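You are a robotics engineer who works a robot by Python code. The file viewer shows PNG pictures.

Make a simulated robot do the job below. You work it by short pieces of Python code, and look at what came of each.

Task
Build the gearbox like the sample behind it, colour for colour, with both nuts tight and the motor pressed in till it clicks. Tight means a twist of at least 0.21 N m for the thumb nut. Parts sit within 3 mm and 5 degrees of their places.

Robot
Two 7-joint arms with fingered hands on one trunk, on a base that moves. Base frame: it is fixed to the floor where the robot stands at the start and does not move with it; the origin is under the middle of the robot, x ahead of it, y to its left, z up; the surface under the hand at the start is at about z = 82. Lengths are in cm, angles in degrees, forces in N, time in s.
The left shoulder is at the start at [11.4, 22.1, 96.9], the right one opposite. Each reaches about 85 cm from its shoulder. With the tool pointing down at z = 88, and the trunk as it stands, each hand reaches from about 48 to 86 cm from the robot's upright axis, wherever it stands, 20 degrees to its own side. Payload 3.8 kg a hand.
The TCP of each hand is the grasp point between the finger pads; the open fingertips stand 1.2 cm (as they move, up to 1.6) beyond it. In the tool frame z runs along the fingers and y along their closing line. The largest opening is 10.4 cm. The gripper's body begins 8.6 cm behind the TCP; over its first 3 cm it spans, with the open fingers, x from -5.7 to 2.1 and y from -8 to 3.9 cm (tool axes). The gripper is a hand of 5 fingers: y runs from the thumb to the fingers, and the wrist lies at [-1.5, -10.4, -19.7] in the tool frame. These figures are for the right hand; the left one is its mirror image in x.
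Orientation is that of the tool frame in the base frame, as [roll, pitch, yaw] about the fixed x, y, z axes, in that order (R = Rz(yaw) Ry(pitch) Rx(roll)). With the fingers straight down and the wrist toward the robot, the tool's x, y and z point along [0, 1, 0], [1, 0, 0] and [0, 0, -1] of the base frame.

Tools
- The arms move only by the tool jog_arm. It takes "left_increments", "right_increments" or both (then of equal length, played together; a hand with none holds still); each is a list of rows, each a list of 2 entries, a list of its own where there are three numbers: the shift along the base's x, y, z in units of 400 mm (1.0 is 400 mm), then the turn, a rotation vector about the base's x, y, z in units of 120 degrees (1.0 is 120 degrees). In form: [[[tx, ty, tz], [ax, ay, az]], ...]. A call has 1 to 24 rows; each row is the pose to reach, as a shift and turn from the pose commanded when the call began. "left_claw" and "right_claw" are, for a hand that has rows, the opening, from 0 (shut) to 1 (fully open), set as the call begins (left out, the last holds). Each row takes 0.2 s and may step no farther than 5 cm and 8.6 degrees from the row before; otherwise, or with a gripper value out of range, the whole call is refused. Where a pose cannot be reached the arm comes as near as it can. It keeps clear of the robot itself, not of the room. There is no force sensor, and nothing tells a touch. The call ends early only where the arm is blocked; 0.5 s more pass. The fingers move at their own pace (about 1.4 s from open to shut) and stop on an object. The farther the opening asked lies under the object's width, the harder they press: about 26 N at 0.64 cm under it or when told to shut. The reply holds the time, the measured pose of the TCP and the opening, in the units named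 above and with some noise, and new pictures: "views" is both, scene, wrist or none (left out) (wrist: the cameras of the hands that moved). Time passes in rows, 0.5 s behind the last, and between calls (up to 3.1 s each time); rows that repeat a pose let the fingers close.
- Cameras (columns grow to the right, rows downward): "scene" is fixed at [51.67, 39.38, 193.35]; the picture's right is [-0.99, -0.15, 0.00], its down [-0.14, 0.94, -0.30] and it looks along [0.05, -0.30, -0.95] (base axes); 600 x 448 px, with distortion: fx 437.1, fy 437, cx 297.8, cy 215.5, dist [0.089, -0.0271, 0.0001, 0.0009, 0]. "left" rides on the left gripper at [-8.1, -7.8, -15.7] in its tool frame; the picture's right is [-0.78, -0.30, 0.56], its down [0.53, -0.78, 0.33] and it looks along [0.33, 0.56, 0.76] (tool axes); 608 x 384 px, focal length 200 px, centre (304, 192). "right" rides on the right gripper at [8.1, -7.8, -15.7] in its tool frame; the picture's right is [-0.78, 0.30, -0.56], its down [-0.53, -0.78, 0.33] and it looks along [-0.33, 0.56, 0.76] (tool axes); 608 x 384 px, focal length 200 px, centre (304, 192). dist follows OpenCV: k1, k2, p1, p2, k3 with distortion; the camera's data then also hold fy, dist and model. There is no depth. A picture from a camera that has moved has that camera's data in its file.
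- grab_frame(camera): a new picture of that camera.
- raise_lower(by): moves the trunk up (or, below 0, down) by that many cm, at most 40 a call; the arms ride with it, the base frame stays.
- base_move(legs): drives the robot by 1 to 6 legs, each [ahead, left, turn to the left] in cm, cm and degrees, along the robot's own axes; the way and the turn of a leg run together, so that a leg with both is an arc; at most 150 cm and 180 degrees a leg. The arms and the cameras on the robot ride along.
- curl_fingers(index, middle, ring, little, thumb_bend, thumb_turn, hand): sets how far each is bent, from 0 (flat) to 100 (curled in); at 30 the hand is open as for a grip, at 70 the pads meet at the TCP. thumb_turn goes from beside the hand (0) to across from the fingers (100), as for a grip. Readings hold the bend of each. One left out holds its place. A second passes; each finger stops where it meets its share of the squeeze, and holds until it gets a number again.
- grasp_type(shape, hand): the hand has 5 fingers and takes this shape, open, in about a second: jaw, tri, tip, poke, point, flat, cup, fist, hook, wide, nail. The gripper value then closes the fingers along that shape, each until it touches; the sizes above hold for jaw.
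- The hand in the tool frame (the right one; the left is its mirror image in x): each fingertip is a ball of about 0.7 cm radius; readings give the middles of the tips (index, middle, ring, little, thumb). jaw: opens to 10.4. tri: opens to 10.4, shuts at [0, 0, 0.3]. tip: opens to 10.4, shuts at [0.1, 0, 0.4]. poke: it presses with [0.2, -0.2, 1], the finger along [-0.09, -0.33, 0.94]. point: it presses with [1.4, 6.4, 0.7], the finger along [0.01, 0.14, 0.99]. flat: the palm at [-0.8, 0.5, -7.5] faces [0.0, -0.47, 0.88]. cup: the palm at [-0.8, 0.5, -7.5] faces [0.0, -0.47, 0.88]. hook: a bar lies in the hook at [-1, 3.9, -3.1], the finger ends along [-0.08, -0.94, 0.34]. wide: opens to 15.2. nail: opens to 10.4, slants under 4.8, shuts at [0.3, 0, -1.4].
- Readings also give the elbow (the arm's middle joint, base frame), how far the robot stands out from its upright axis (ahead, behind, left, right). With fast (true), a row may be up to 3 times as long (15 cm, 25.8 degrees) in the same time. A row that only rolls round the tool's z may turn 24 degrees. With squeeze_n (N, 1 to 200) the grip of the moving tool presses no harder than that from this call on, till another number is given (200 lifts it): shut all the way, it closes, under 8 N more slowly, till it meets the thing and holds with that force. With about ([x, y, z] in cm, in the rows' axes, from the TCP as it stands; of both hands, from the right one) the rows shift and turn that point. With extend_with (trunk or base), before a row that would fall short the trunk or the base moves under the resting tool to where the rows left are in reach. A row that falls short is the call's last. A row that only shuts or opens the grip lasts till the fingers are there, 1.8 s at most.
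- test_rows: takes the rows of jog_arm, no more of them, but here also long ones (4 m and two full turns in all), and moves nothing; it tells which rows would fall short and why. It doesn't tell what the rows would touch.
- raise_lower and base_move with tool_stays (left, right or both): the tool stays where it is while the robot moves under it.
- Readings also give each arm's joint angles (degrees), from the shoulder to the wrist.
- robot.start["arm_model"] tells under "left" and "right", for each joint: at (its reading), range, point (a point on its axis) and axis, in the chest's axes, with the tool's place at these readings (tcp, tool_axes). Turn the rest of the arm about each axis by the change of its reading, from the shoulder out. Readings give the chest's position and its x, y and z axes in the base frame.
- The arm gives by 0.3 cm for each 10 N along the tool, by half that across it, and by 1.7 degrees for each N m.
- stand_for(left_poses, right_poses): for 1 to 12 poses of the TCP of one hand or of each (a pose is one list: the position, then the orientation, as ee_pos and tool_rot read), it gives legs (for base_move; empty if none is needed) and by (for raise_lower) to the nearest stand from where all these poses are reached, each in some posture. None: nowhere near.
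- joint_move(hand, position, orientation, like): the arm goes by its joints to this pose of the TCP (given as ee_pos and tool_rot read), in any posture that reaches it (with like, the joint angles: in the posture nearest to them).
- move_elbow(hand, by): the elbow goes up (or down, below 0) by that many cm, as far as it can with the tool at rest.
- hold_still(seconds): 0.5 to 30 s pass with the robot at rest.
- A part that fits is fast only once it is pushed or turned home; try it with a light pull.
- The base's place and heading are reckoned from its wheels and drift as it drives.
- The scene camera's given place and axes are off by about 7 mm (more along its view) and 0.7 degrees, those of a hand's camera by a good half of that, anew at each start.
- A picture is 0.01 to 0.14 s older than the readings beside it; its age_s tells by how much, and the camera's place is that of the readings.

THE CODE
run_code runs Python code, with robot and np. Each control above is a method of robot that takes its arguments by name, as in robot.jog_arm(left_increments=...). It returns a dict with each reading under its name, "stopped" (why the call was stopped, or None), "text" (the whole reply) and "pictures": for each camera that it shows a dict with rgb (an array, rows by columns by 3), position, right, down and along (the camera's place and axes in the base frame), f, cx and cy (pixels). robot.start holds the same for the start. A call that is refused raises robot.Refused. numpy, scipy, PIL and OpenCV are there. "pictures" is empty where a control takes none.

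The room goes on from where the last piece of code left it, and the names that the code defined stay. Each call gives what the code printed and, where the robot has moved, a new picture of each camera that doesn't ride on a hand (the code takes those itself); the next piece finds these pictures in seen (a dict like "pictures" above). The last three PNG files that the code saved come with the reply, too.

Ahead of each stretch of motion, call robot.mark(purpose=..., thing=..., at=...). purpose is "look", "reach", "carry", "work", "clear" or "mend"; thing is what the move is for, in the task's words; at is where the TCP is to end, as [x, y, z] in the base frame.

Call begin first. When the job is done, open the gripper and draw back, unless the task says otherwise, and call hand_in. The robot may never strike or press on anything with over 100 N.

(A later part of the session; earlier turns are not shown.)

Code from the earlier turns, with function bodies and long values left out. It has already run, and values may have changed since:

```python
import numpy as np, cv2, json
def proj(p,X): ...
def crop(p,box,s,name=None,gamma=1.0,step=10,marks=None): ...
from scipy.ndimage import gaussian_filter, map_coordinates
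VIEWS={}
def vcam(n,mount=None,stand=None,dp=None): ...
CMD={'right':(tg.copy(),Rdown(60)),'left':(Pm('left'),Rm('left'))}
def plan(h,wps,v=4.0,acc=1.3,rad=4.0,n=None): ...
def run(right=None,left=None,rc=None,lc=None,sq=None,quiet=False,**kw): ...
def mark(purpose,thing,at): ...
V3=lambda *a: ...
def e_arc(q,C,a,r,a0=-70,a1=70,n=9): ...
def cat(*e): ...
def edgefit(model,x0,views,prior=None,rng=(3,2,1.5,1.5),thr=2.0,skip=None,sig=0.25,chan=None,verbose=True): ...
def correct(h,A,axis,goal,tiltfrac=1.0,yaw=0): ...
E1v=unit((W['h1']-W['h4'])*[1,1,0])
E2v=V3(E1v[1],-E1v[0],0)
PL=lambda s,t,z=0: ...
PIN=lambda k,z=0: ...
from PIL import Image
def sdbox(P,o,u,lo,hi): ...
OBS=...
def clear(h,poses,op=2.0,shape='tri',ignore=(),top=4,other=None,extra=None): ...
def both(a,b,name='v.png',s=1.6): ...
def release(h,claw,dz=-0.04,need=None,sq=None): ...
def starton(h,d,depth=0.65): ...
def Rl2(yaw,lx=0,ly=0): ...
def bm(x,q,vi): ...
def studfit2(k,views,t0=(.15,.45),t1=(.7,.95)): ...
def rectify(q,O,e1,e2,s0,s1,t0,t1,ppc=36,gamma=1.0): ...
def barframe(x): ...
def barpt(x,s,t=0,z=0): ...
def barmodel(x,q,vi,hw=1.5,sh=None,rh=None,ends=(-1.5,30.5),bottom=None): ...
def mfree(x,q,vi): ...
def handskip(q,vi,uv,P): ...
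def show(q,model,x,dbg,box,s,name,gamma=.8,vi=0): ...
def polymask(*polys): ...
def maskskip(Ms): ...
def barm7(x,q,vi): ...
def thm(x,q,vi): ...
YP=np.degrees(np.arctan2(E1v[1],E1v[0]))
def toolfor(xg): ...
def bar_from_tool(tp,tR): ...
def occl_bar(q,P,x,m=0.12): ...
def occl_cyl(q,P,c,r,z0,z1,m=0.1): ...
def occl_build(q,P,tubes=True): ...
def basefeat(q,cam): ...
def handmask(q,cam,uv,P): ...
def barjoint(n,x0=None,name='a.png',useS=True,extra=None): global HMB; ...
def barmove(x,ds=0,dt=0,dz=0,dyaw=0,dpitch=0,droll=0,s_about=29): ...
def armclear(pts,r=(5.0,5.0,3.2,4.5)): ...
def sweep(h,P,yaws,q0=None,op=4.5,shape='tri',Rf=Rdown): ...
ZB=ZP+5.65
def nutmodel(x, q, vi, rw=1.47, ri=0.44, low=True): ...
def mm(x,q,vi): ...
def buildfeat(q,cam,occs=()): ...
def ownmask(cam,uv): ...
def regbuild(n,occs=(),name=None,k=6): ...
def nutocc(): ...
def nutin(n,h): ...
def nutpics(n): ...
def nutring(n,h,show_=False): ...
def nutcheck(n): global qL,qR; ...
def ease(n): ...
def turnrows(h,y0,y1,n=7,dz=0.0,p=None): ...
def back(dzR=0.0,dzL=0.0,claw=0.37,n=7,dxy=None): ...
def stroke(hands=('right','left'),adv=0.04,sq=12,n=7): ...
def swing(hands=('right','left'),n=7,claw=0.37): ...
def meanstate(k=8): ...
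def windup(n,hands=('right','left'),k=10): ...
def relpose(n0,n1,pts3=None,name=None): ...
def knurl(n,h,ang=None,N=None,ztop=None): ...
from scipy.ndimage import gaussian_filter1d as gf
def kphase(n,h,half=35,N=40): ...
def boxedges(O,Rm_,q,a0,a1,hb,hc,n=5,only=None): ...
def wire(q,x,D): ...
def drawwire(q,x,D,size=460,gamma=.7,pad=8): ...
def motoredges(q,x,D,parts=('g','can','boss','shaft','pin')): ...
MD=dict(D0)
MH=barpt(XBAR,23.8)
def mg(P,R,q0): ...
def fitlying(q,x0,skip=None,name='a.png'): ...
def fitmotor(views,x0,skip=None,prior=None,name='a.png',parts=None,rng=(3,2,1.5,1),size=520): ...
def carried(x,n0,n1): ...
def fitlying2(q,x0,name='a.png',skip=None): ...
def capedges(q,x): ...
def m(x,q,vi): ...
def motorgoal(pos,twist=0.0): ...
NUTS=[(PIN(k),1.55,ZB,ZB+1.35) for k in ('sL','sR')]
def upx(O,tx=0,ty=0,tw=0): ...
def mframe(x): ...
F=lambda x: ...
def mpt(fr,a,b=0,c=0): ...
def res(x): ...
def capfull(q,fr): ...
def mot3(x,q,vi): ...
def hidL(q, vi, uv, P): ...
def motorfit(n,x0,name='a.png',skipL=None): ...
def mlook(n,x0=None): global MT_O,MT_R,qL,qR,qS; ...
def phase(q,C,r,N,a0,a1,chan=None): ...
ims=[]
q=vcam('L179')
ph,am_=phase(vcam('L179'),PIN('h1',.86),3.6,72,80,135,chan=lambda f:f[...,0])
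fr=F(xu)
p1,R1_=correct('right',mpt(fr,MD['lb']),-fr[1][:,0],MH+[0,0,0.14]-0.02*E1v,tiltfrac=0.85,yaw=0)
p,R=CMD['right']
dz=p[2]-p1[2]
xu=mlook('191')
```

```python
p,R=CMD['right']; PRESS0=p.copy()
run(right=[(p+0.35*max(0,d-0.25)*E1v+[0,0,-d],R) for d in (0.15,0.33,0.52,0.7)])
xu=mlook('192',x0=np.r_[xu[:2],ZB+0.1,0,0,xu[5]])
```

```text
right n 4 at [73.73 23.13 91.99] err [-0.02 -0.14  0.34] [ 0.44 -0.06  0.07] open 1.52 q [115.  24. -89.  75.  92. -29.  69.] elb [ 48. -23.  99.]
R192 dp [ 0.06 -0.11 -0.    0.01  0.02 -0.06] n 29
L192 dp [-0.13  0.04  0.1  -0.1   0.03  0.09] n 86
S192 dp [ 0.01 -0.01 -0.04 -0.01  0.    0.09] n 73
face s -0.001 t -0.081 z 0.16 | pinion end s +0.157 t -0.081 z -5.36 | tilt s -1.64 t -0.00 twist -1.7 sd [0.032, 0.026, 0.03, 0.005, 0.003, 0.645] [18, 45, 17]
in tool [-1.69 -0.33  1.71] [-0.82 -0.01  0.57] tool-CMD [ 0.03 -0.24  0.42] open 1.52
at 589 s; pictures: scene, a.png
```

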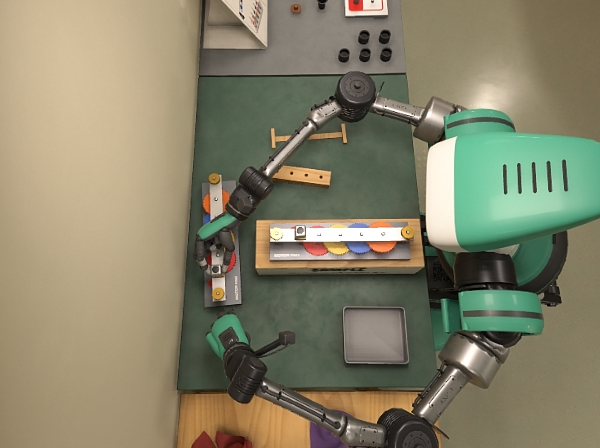

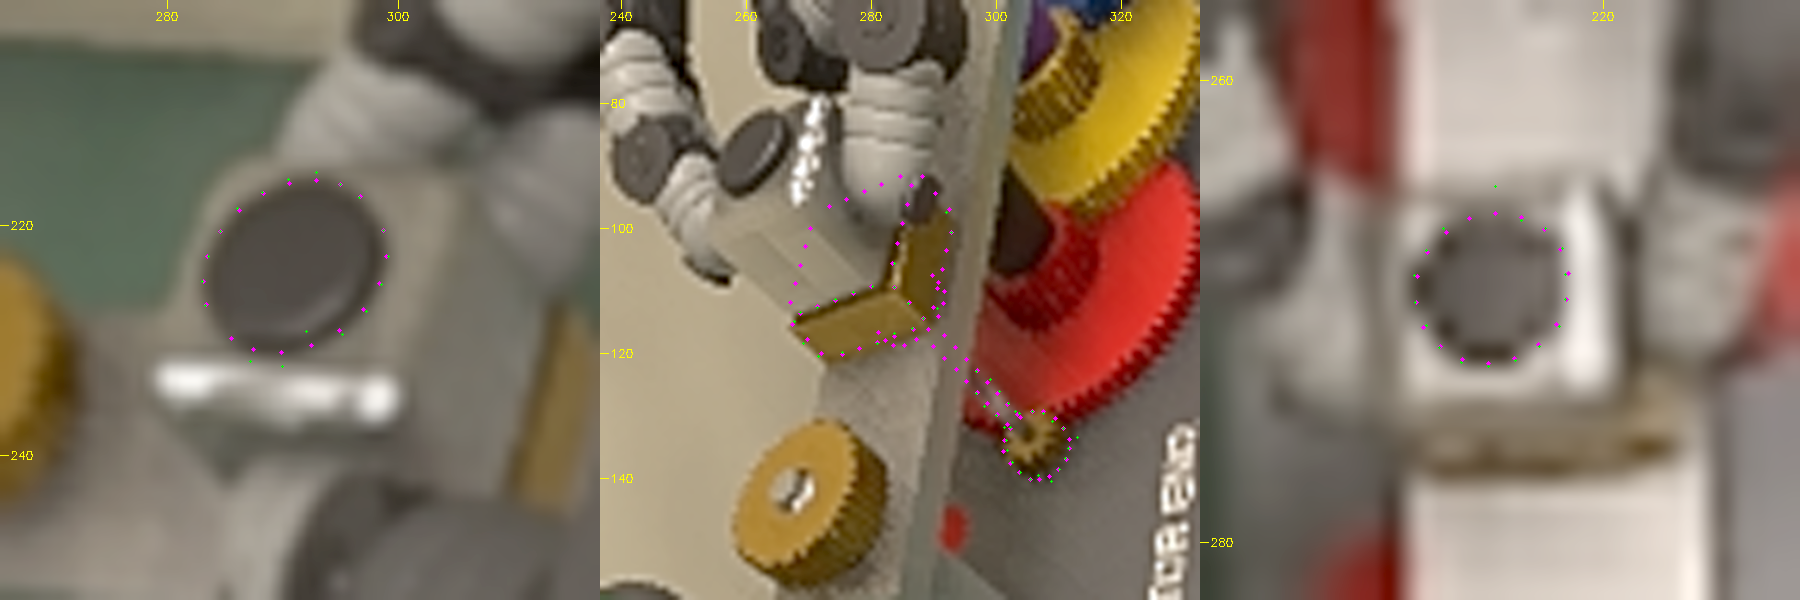

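```python
p,R=CMD['right']
run(right=[(p+0.55*d*E1v+0.08*d*E2v+[0,0,-d],R) for d in (0.15,0.3,0.42)])
xu=mlook('193',x0=np.r_[xu[:2],ZB+0.08,0,0,xu[5]])
```

```text
right n 3 at [73.73 23.14 91.95] err [ 0.   -0.36  0.72] [ 0.3  -0.37 -0.05] open 1.53 q [115.  24. -89.  75.  91. -28.  70.] elb [ 48. -23.  99.]
R193 dp [ 0.04 -0.09  0.02  0.04  0.03 -0.04] n 29
L193 dp [-0.16 -0.11  0.05  0.02  0.06  0.13] n 69
S193 dp [ 0.01 -0.01 -0.04 -0.01  0.    0.09] n 75
face s -0.006 t +0.039 z -0.03 | pinion end s -0.061 t +0.044 z -5.55 | tilt s 0.57 t -0.05 twist -0.9 sd [0.039, 0.025, 0.032, 0.006, 0.003, 0.67] [19, 38, 18]
in tool [-1.81 -0.22  1.84] [-0.84 -0.02  0.54] tool-CMD [ 0.05 -0.51  0.83] open 1.53
at 590 s; pictures: scene, a.png
```

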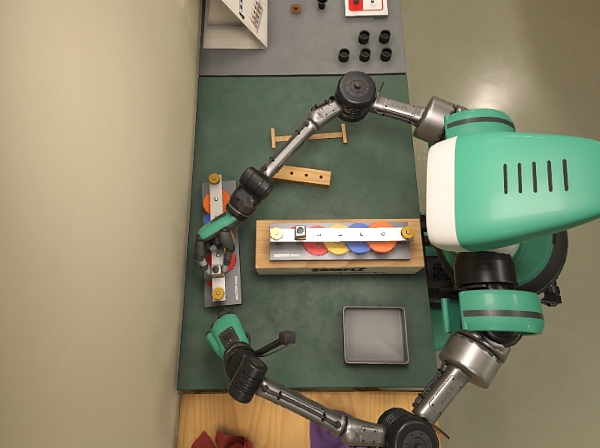

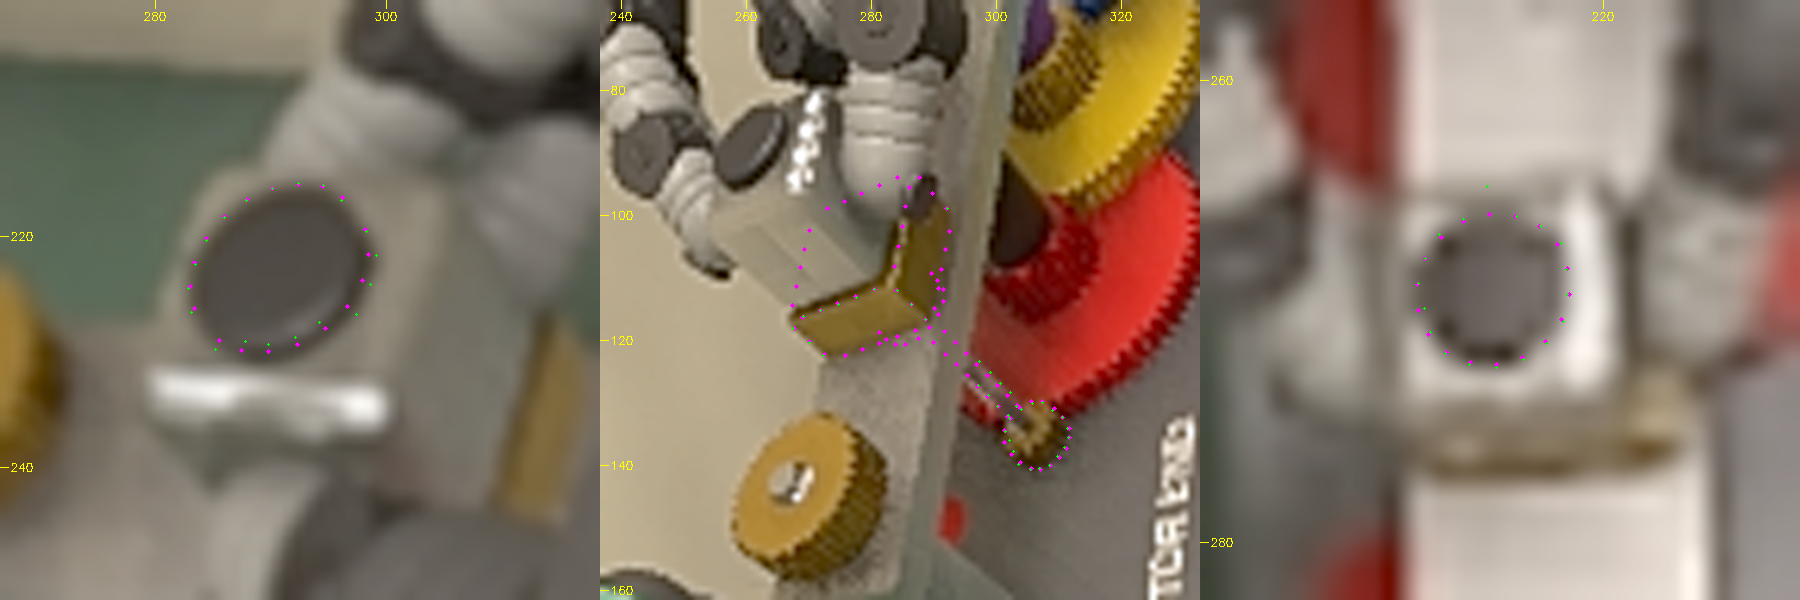

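```python
p,R=CMD['right']; neutral=PRESS0-[0,0,0.27]; pull=neutral+[0,0,0.27]-0.07*E1v
run(right=[(p+(pull-p)*f,R) for f in (0.35,0.7,0.9,1)])
xu=mlook('194',x0=np.r_[xu[:2],ZB+0.08,0,0,xu[5]])
a=crop(vcam('L193'),(250,80,320,145),8,None,.7); b=crop(vcam('L194'),(250,80,320,145),8,None,.7); c=crop(vcam('L191'),(250,80,320,145),8,None,.7)
Image.fromarray(np.hstack([c,a,b])).save('b.png')
```

```text
right n 4 at [73.82 23.06 92.  ] err [ 0.01  0.01 -0.35] [-0.07 -0.06  0.04] open 1.52 q [115.  24. -89.  75.  92. -30.  69.] elb [ 48. -22.  99.]
R194 dp [ 0.15 -0.01 -0.02 -0.03  0.04 -0.02] n 29
L194 dp [-0.03  0.04  0.05  0.02  0.02  0.06] n 90
S194 dp [ 0.01 -0.01 -0.04 -0.01  0.    0.1 ] n 72
face s +0.052 t -0.008 z 0.01 | pinion end s +0.047 t -0.001 z -5.51 | tilt s 0.05 t -0.07 twist 0.4 sd [0.034, 0.024, 0.03, 0.004, 0.003, 0.82] [19, 51, 18]
in tool [-1.81 -0.27  1.83] [-0.83 -0.01  0.55] tool-CMD [-0.01  0.04 -0.25] open 1.52
at 591 s; pictures: scene, a.png, b.png
```

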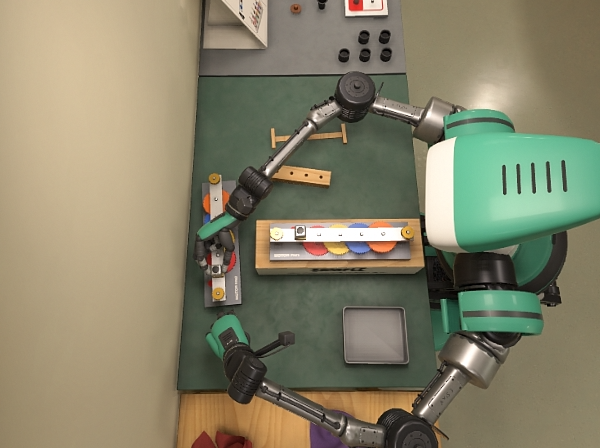

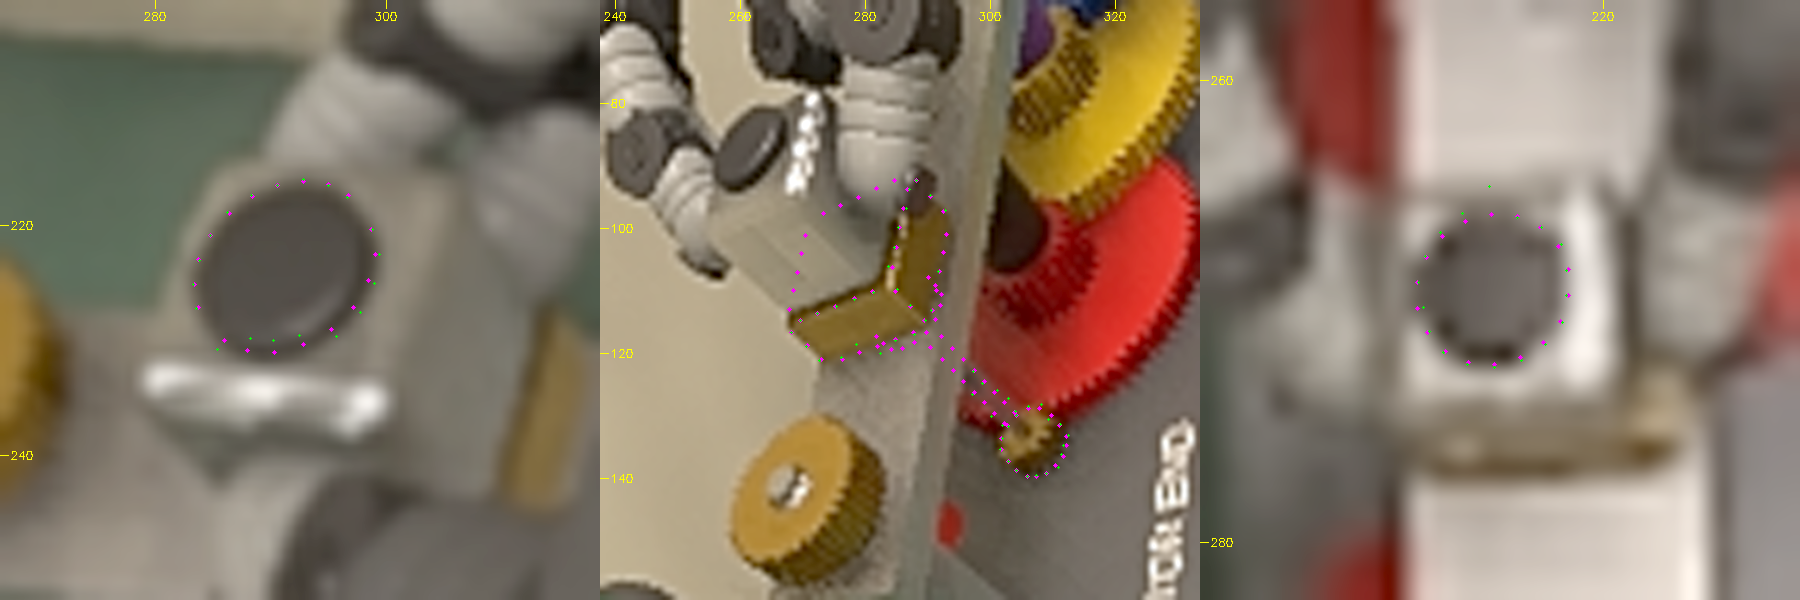

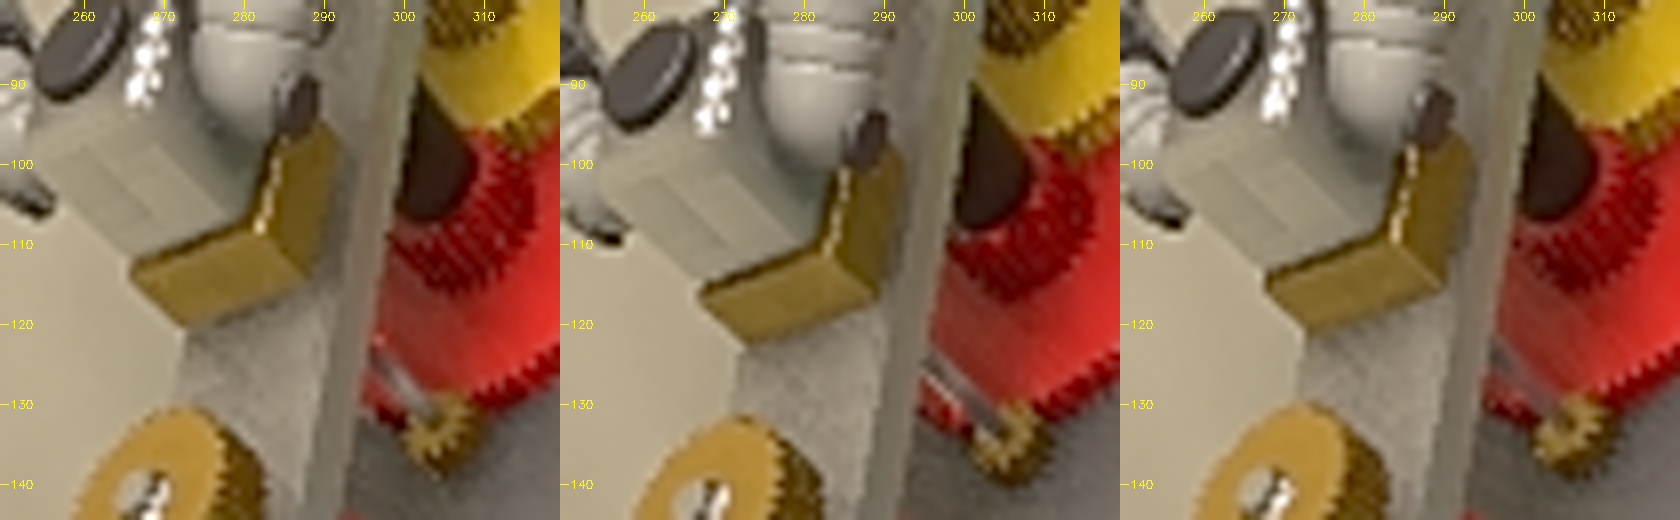

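```python
p,R=CMD['right']; neutral=p-[0,0,0.3]+0.04*E1v
mark('clear','motor',V3(71,6,103))
run(right=[(neutral,R)],quiet=True)
release('right',0.45,dz=0.0)
p,R=CMD['right']; pL,RL_=CMD['left']
OBS['motorIn']=lambda P:sdbox(P,V3(*MH[:2],0),E1v,(-1.27,-1.27,ZB),(1.27,1.27,ZB+3.8))
pr=plan('right',[(p-3.5*E1v+[0,0,4.5],R),(V3(73,7,102),Rl2(25,0,25))],v=3.5,acc=1.1,rad=3)
pl=plan('left',[(V3(63,39,93),RL_)],n=len(pr))
clear('right',pr,4.5,top=5,other=pl); clear('left',pl,3.2,top=3)
run(right=pr,left=pl)
qR=regbuild('R195',occs=NUTS+[(MH,1.8,ZB,ZB+3.8)]); qL=regbuild('L195',occs=NUTS+[(MH,1.8,ZB,ZB+3.8)]); qS=regbuild('S195',occs=NUTS+[(MH,1.8,ZB,ZB+3.8)])
both(qR,qL,s=1.8)
```

```text
right n 1 at [73.56 23.11 91.93] err [-0.24  0.02 -0.12] [ 0.05 -0.15 -0.03] open 4.69 q [115.  24. -89.  76.  91. -29.  70.] elb [ 48. -23.  99.]
  clear right motorIn 0.7 @0 [0.0, -3.0, 0.3]; bar 1.3 @0 [-3.8, 1.1, -4.5]; h1 1.5 @0 [-2.6, 1.1, -3.3]; h2 1.8 @0 [-4.1, 1.6, -6.0]; wall 3.7 @2 [-0.9, 4.5, -3.3]
  clear left bar 2.6 @0 [-1.0, 4.2, -3.3]; nutsL 2.8 @0 [-1.0, 4.2, -3.3]; sL 3.9 @0 [-1.0, 4.2, -3.3]
right n 11 at [ 72.97   6.88 101.88] err [-0.03 -0.12 -0.12] [-0.05 -0.12  0.06] open 4.69 q [130.  31. -82.  68. 104. -69.  31.] elb [ 45. -27. 106.]
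left n 11 at [62.99 38.96 93.14] err [-0.01 -0.04  0.14] [ 0.14 -0.   -0.1 ] open 3.21 q [117.  59. -72.  80. 108. -81. -30.] elb [ 27.  52. 100.]
R195 dp [ 0.06  0.02  0.04 -0.09  0.08  0.  ] n 69
L195 dp [ 0.03 -0.07 -0.03  0.1  -0.04  0.22] n 126
S195 dp [ 0.02 -0.01 -0.05 -0.02  0.01  0.13] n 144
at 596 s; pictures: scene, v.png
```

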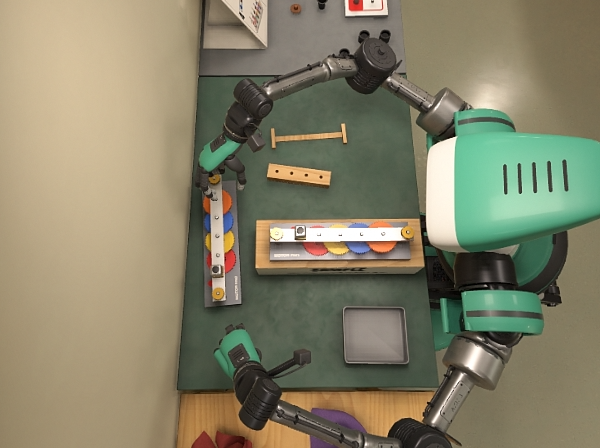

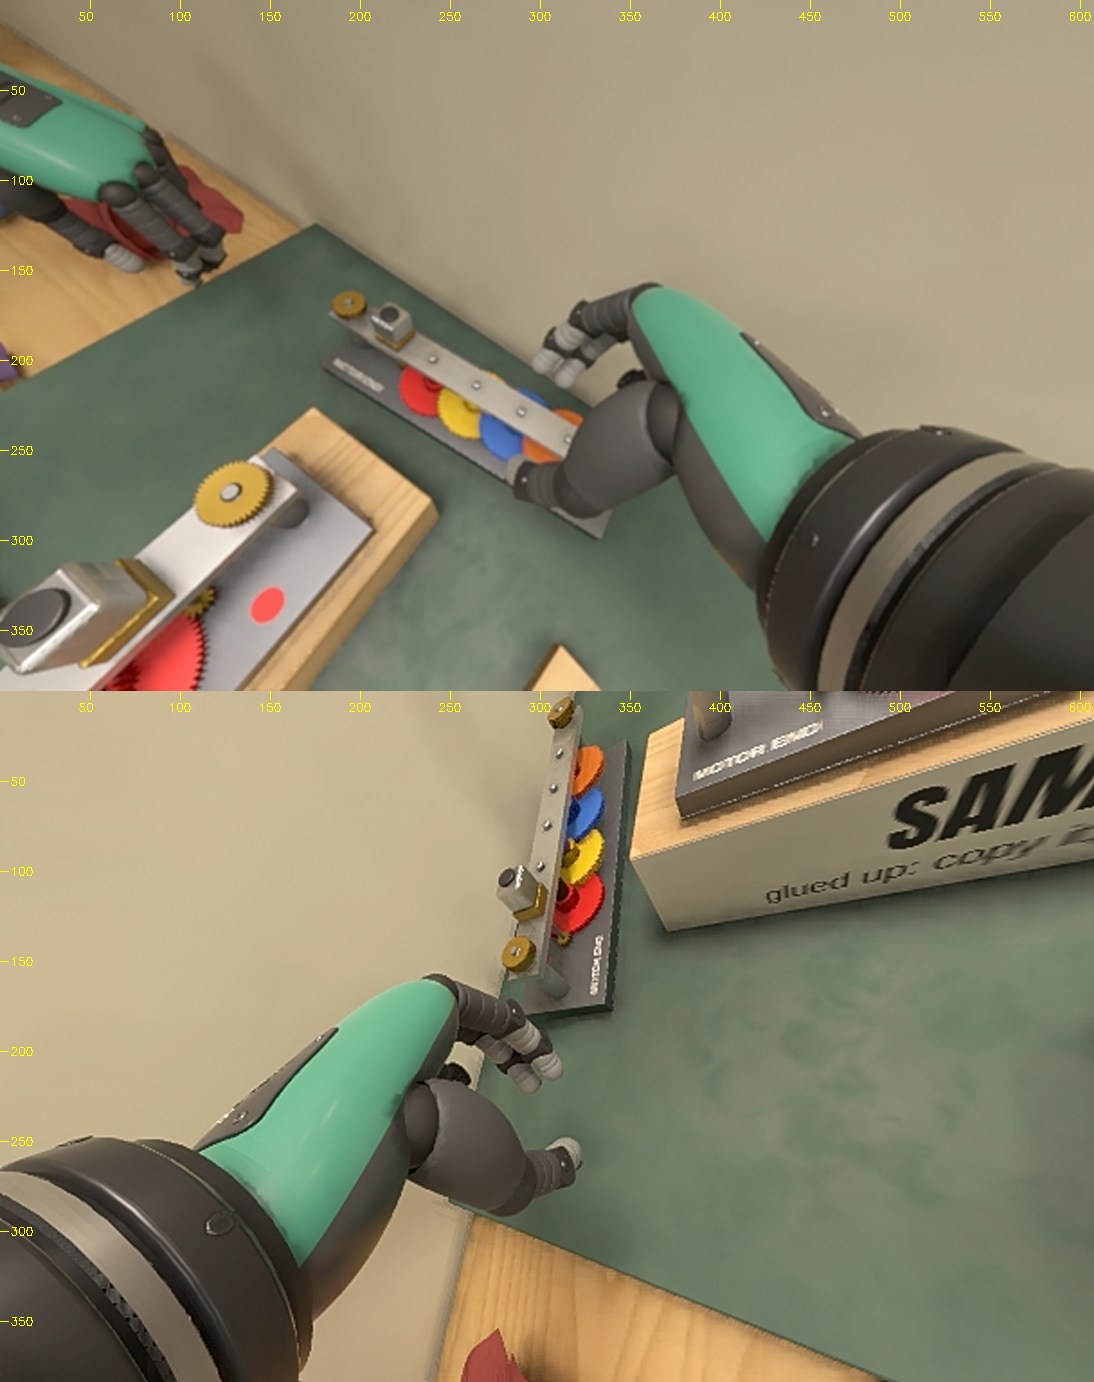

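```python
fr=F(np.r_[MH,0,0,0])
def mfin(x,q,vi):
    fr=F(x[:6])
    if vi==2: return e_arc(q,mpt(fr,-MD['lcap']+.05),fr[1][:,0],MD['rcap'],0,340,18)
    return cat(motoredges(q,fr,MD,('g',)),capfull(q,fr))
def sk(q,vi,uv,P):
    loc=(P-fr[0])@fr[1]; cam=(q['position']-fr[0])@fr[1]
    return (np.abs(loc[:,0]+MD['lg'])<.15)&((loc[:,1]*np.sign(cam[1]))<1.1)&((loc[:,2]*np.sign(cam[2]))<1.1)
x,sd,dbg=edgefit(mfin,np.r_[MH,0,0,0],[qR,qL,qS],rng=(2,1.5,1),thr=2,skip=sk,verbose=False)
print('motor off place',x[:3]-MH,'tilt deg',np.degrees(x[3:5]),'twist',x[5])
for k,q in (('sL',qL),('sL',qR),('sR',qL)):
    def m(x,q,vi): return e_arc(q,PIN(k,x[0]),[0,0,1],1.4,90,270,16)
    z,sd,dbg=edgefit(m,[6.95],[q],rng=(2,1.2,1),thr=1,verbose=False); print(k,'nut top over bar %.2f'%(z[0]-5.65))
s0=VIEWS['S0']['p']; s1=VIEWS['S195']['p']
a=crop(s0,(170,0,450,448),2.2,None,.9,step=0); b=crop(s1,(170,0,450,448),2.2,None,.9,step=0); Image.fromarray(np.hstack([a,b])).save('s.png')
c=crop(qL,(262,0,362,185),5,None,.75,step=20); d=cv2.resize(crop(vcam('R143'),(330,0,480,130),5,None,.7,step=0),(int(925*150/130),925)); Image.fromarray(np.hstack([c,d])).save('a.png')
```

```text
motor off place [-0.02  0.04  0.07] tilt deg [-0.17 -0.21] twist -3.4749980231280815
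sL nut top over bar 1.35
sL nut top over bar 1.32
sR nut top over bar 1.33
at 596 s; pictures: s.png, a.png
```

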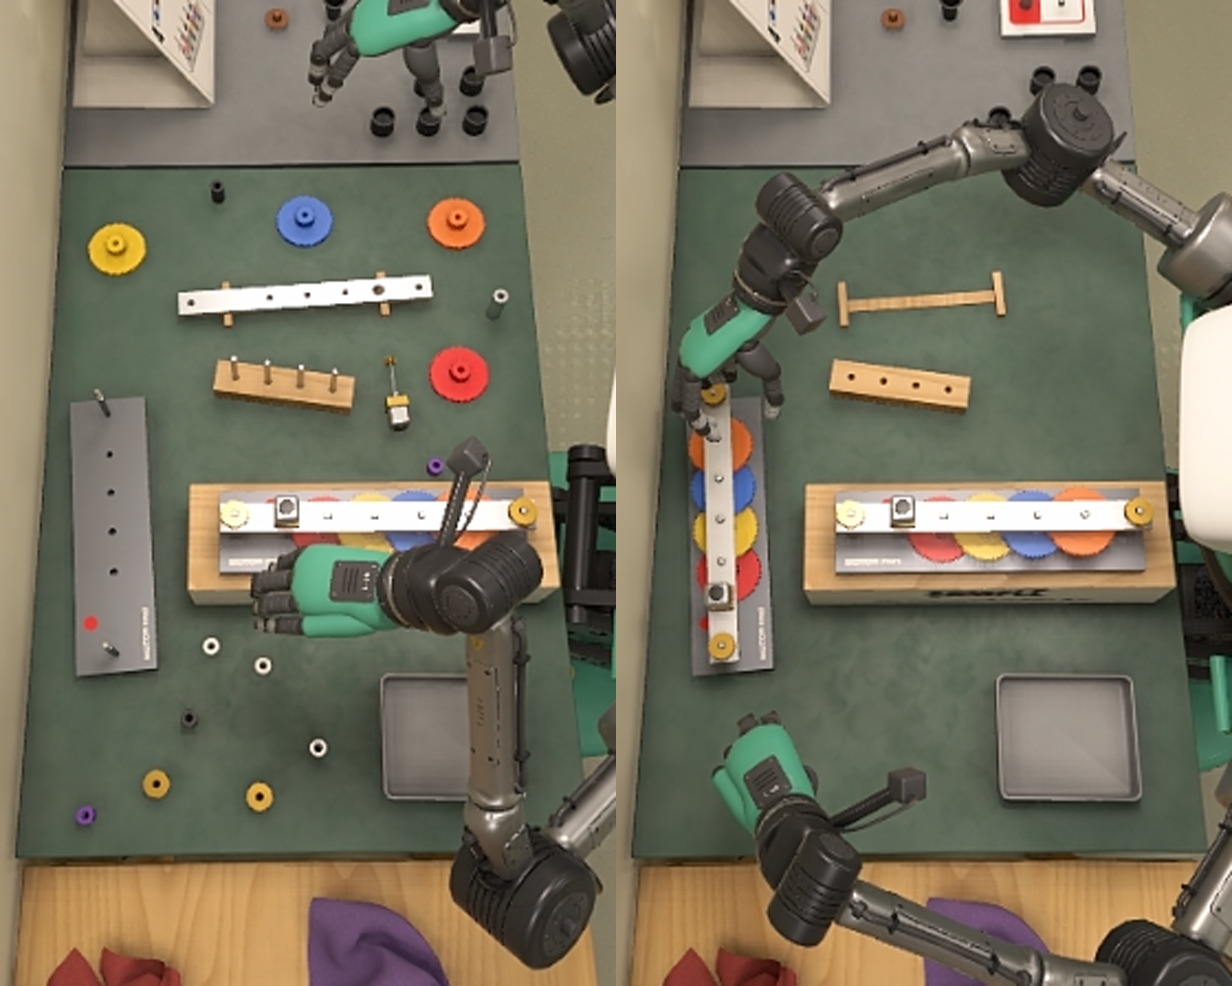

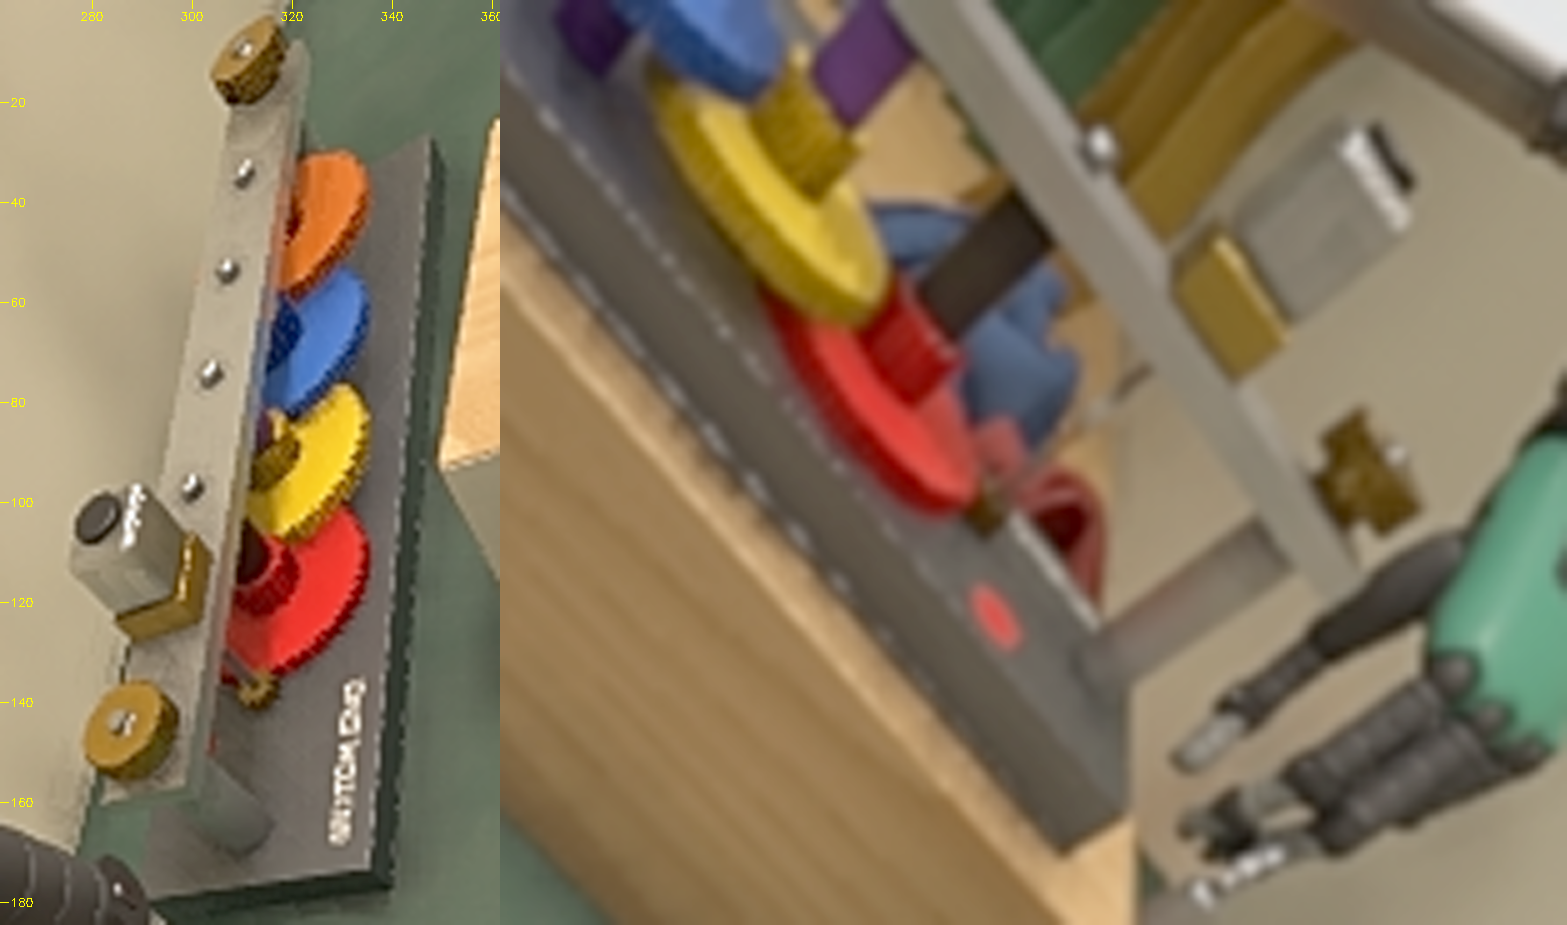

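```python
ims=[]
for q,z in ((qR,3.4),(qL,1.2),(qL,3.4),(qS,3.4),(vcam('L194'),1.2)):
    im=rectify(q,MH+[0,0,z],E2v,E1v,-2.2,2.2,-2.2,2.2,80,gamma=.8)
    w=1.25 if z<2 else 1.1; cv2.rectangle(im,(int((2.2-w)*80),)*2,(int((2.2+w)*80),)*2,(255,0,255),1); ims.append(im)
Image.fromarray(np.hstack(ims)).save('a.png')
# twist from the gearbox's lower and upper edges only, position fixed by the hole
for nm,qs in (('L195',[qL]),('R195',[qR]),('L194',[vcam('L194')]),('L193',[vcam('L193')])):
    def m(x,q,vi): return motoredges(q,F(np.r_[x[:3],0,0,x[3]]),MD,('g',))
    x,sd,dbg=edgefit(m,np.r_[MH,0],qs,rng=(1.5,1,1),thr=3,skip=sk,verbose=False,prior=lambda x:(x[:3]-MH)/.06); print(nm,x[:3]-MH,'twist %.1f sd %.1f'%(x[3],sd[3]),len(dbg[0]))
```

```text
L195 [0.03 0.05 0.01] twist 0.3 sd 1.1 28
R195 [-0.02  0.04  0.03] twist -3.9 sd 0.8 28
L194 [-0.01  0.04 -0.  ] twist 0.4 sd 0.8 25
L193 [0.01 0.05 0.  ] twist -0.5 sd 0.6 27
at 596 s; pictures: a.png
```

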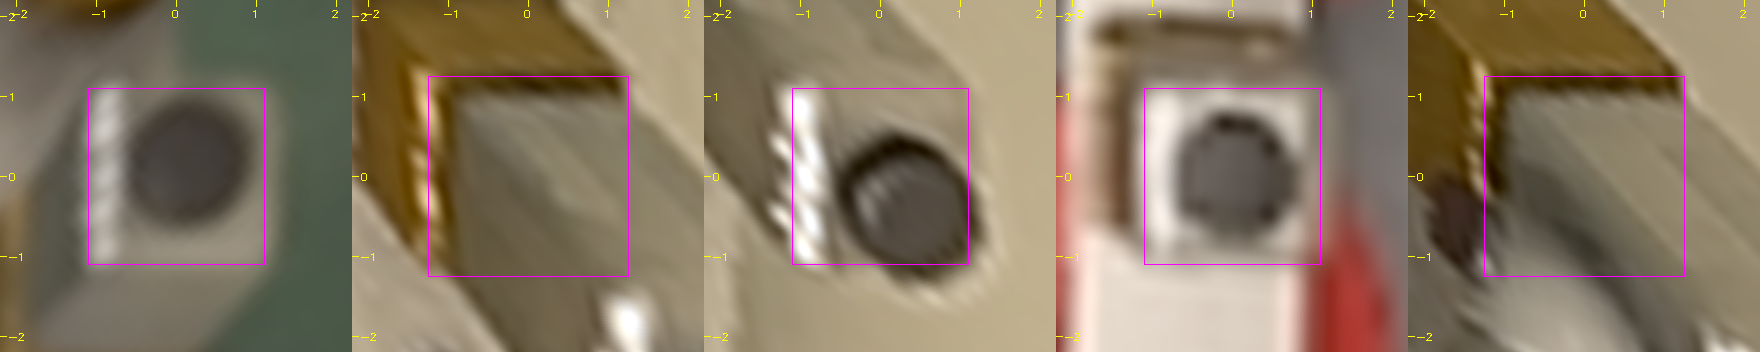

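Request:
hand_in()

```text
Handed in.
```

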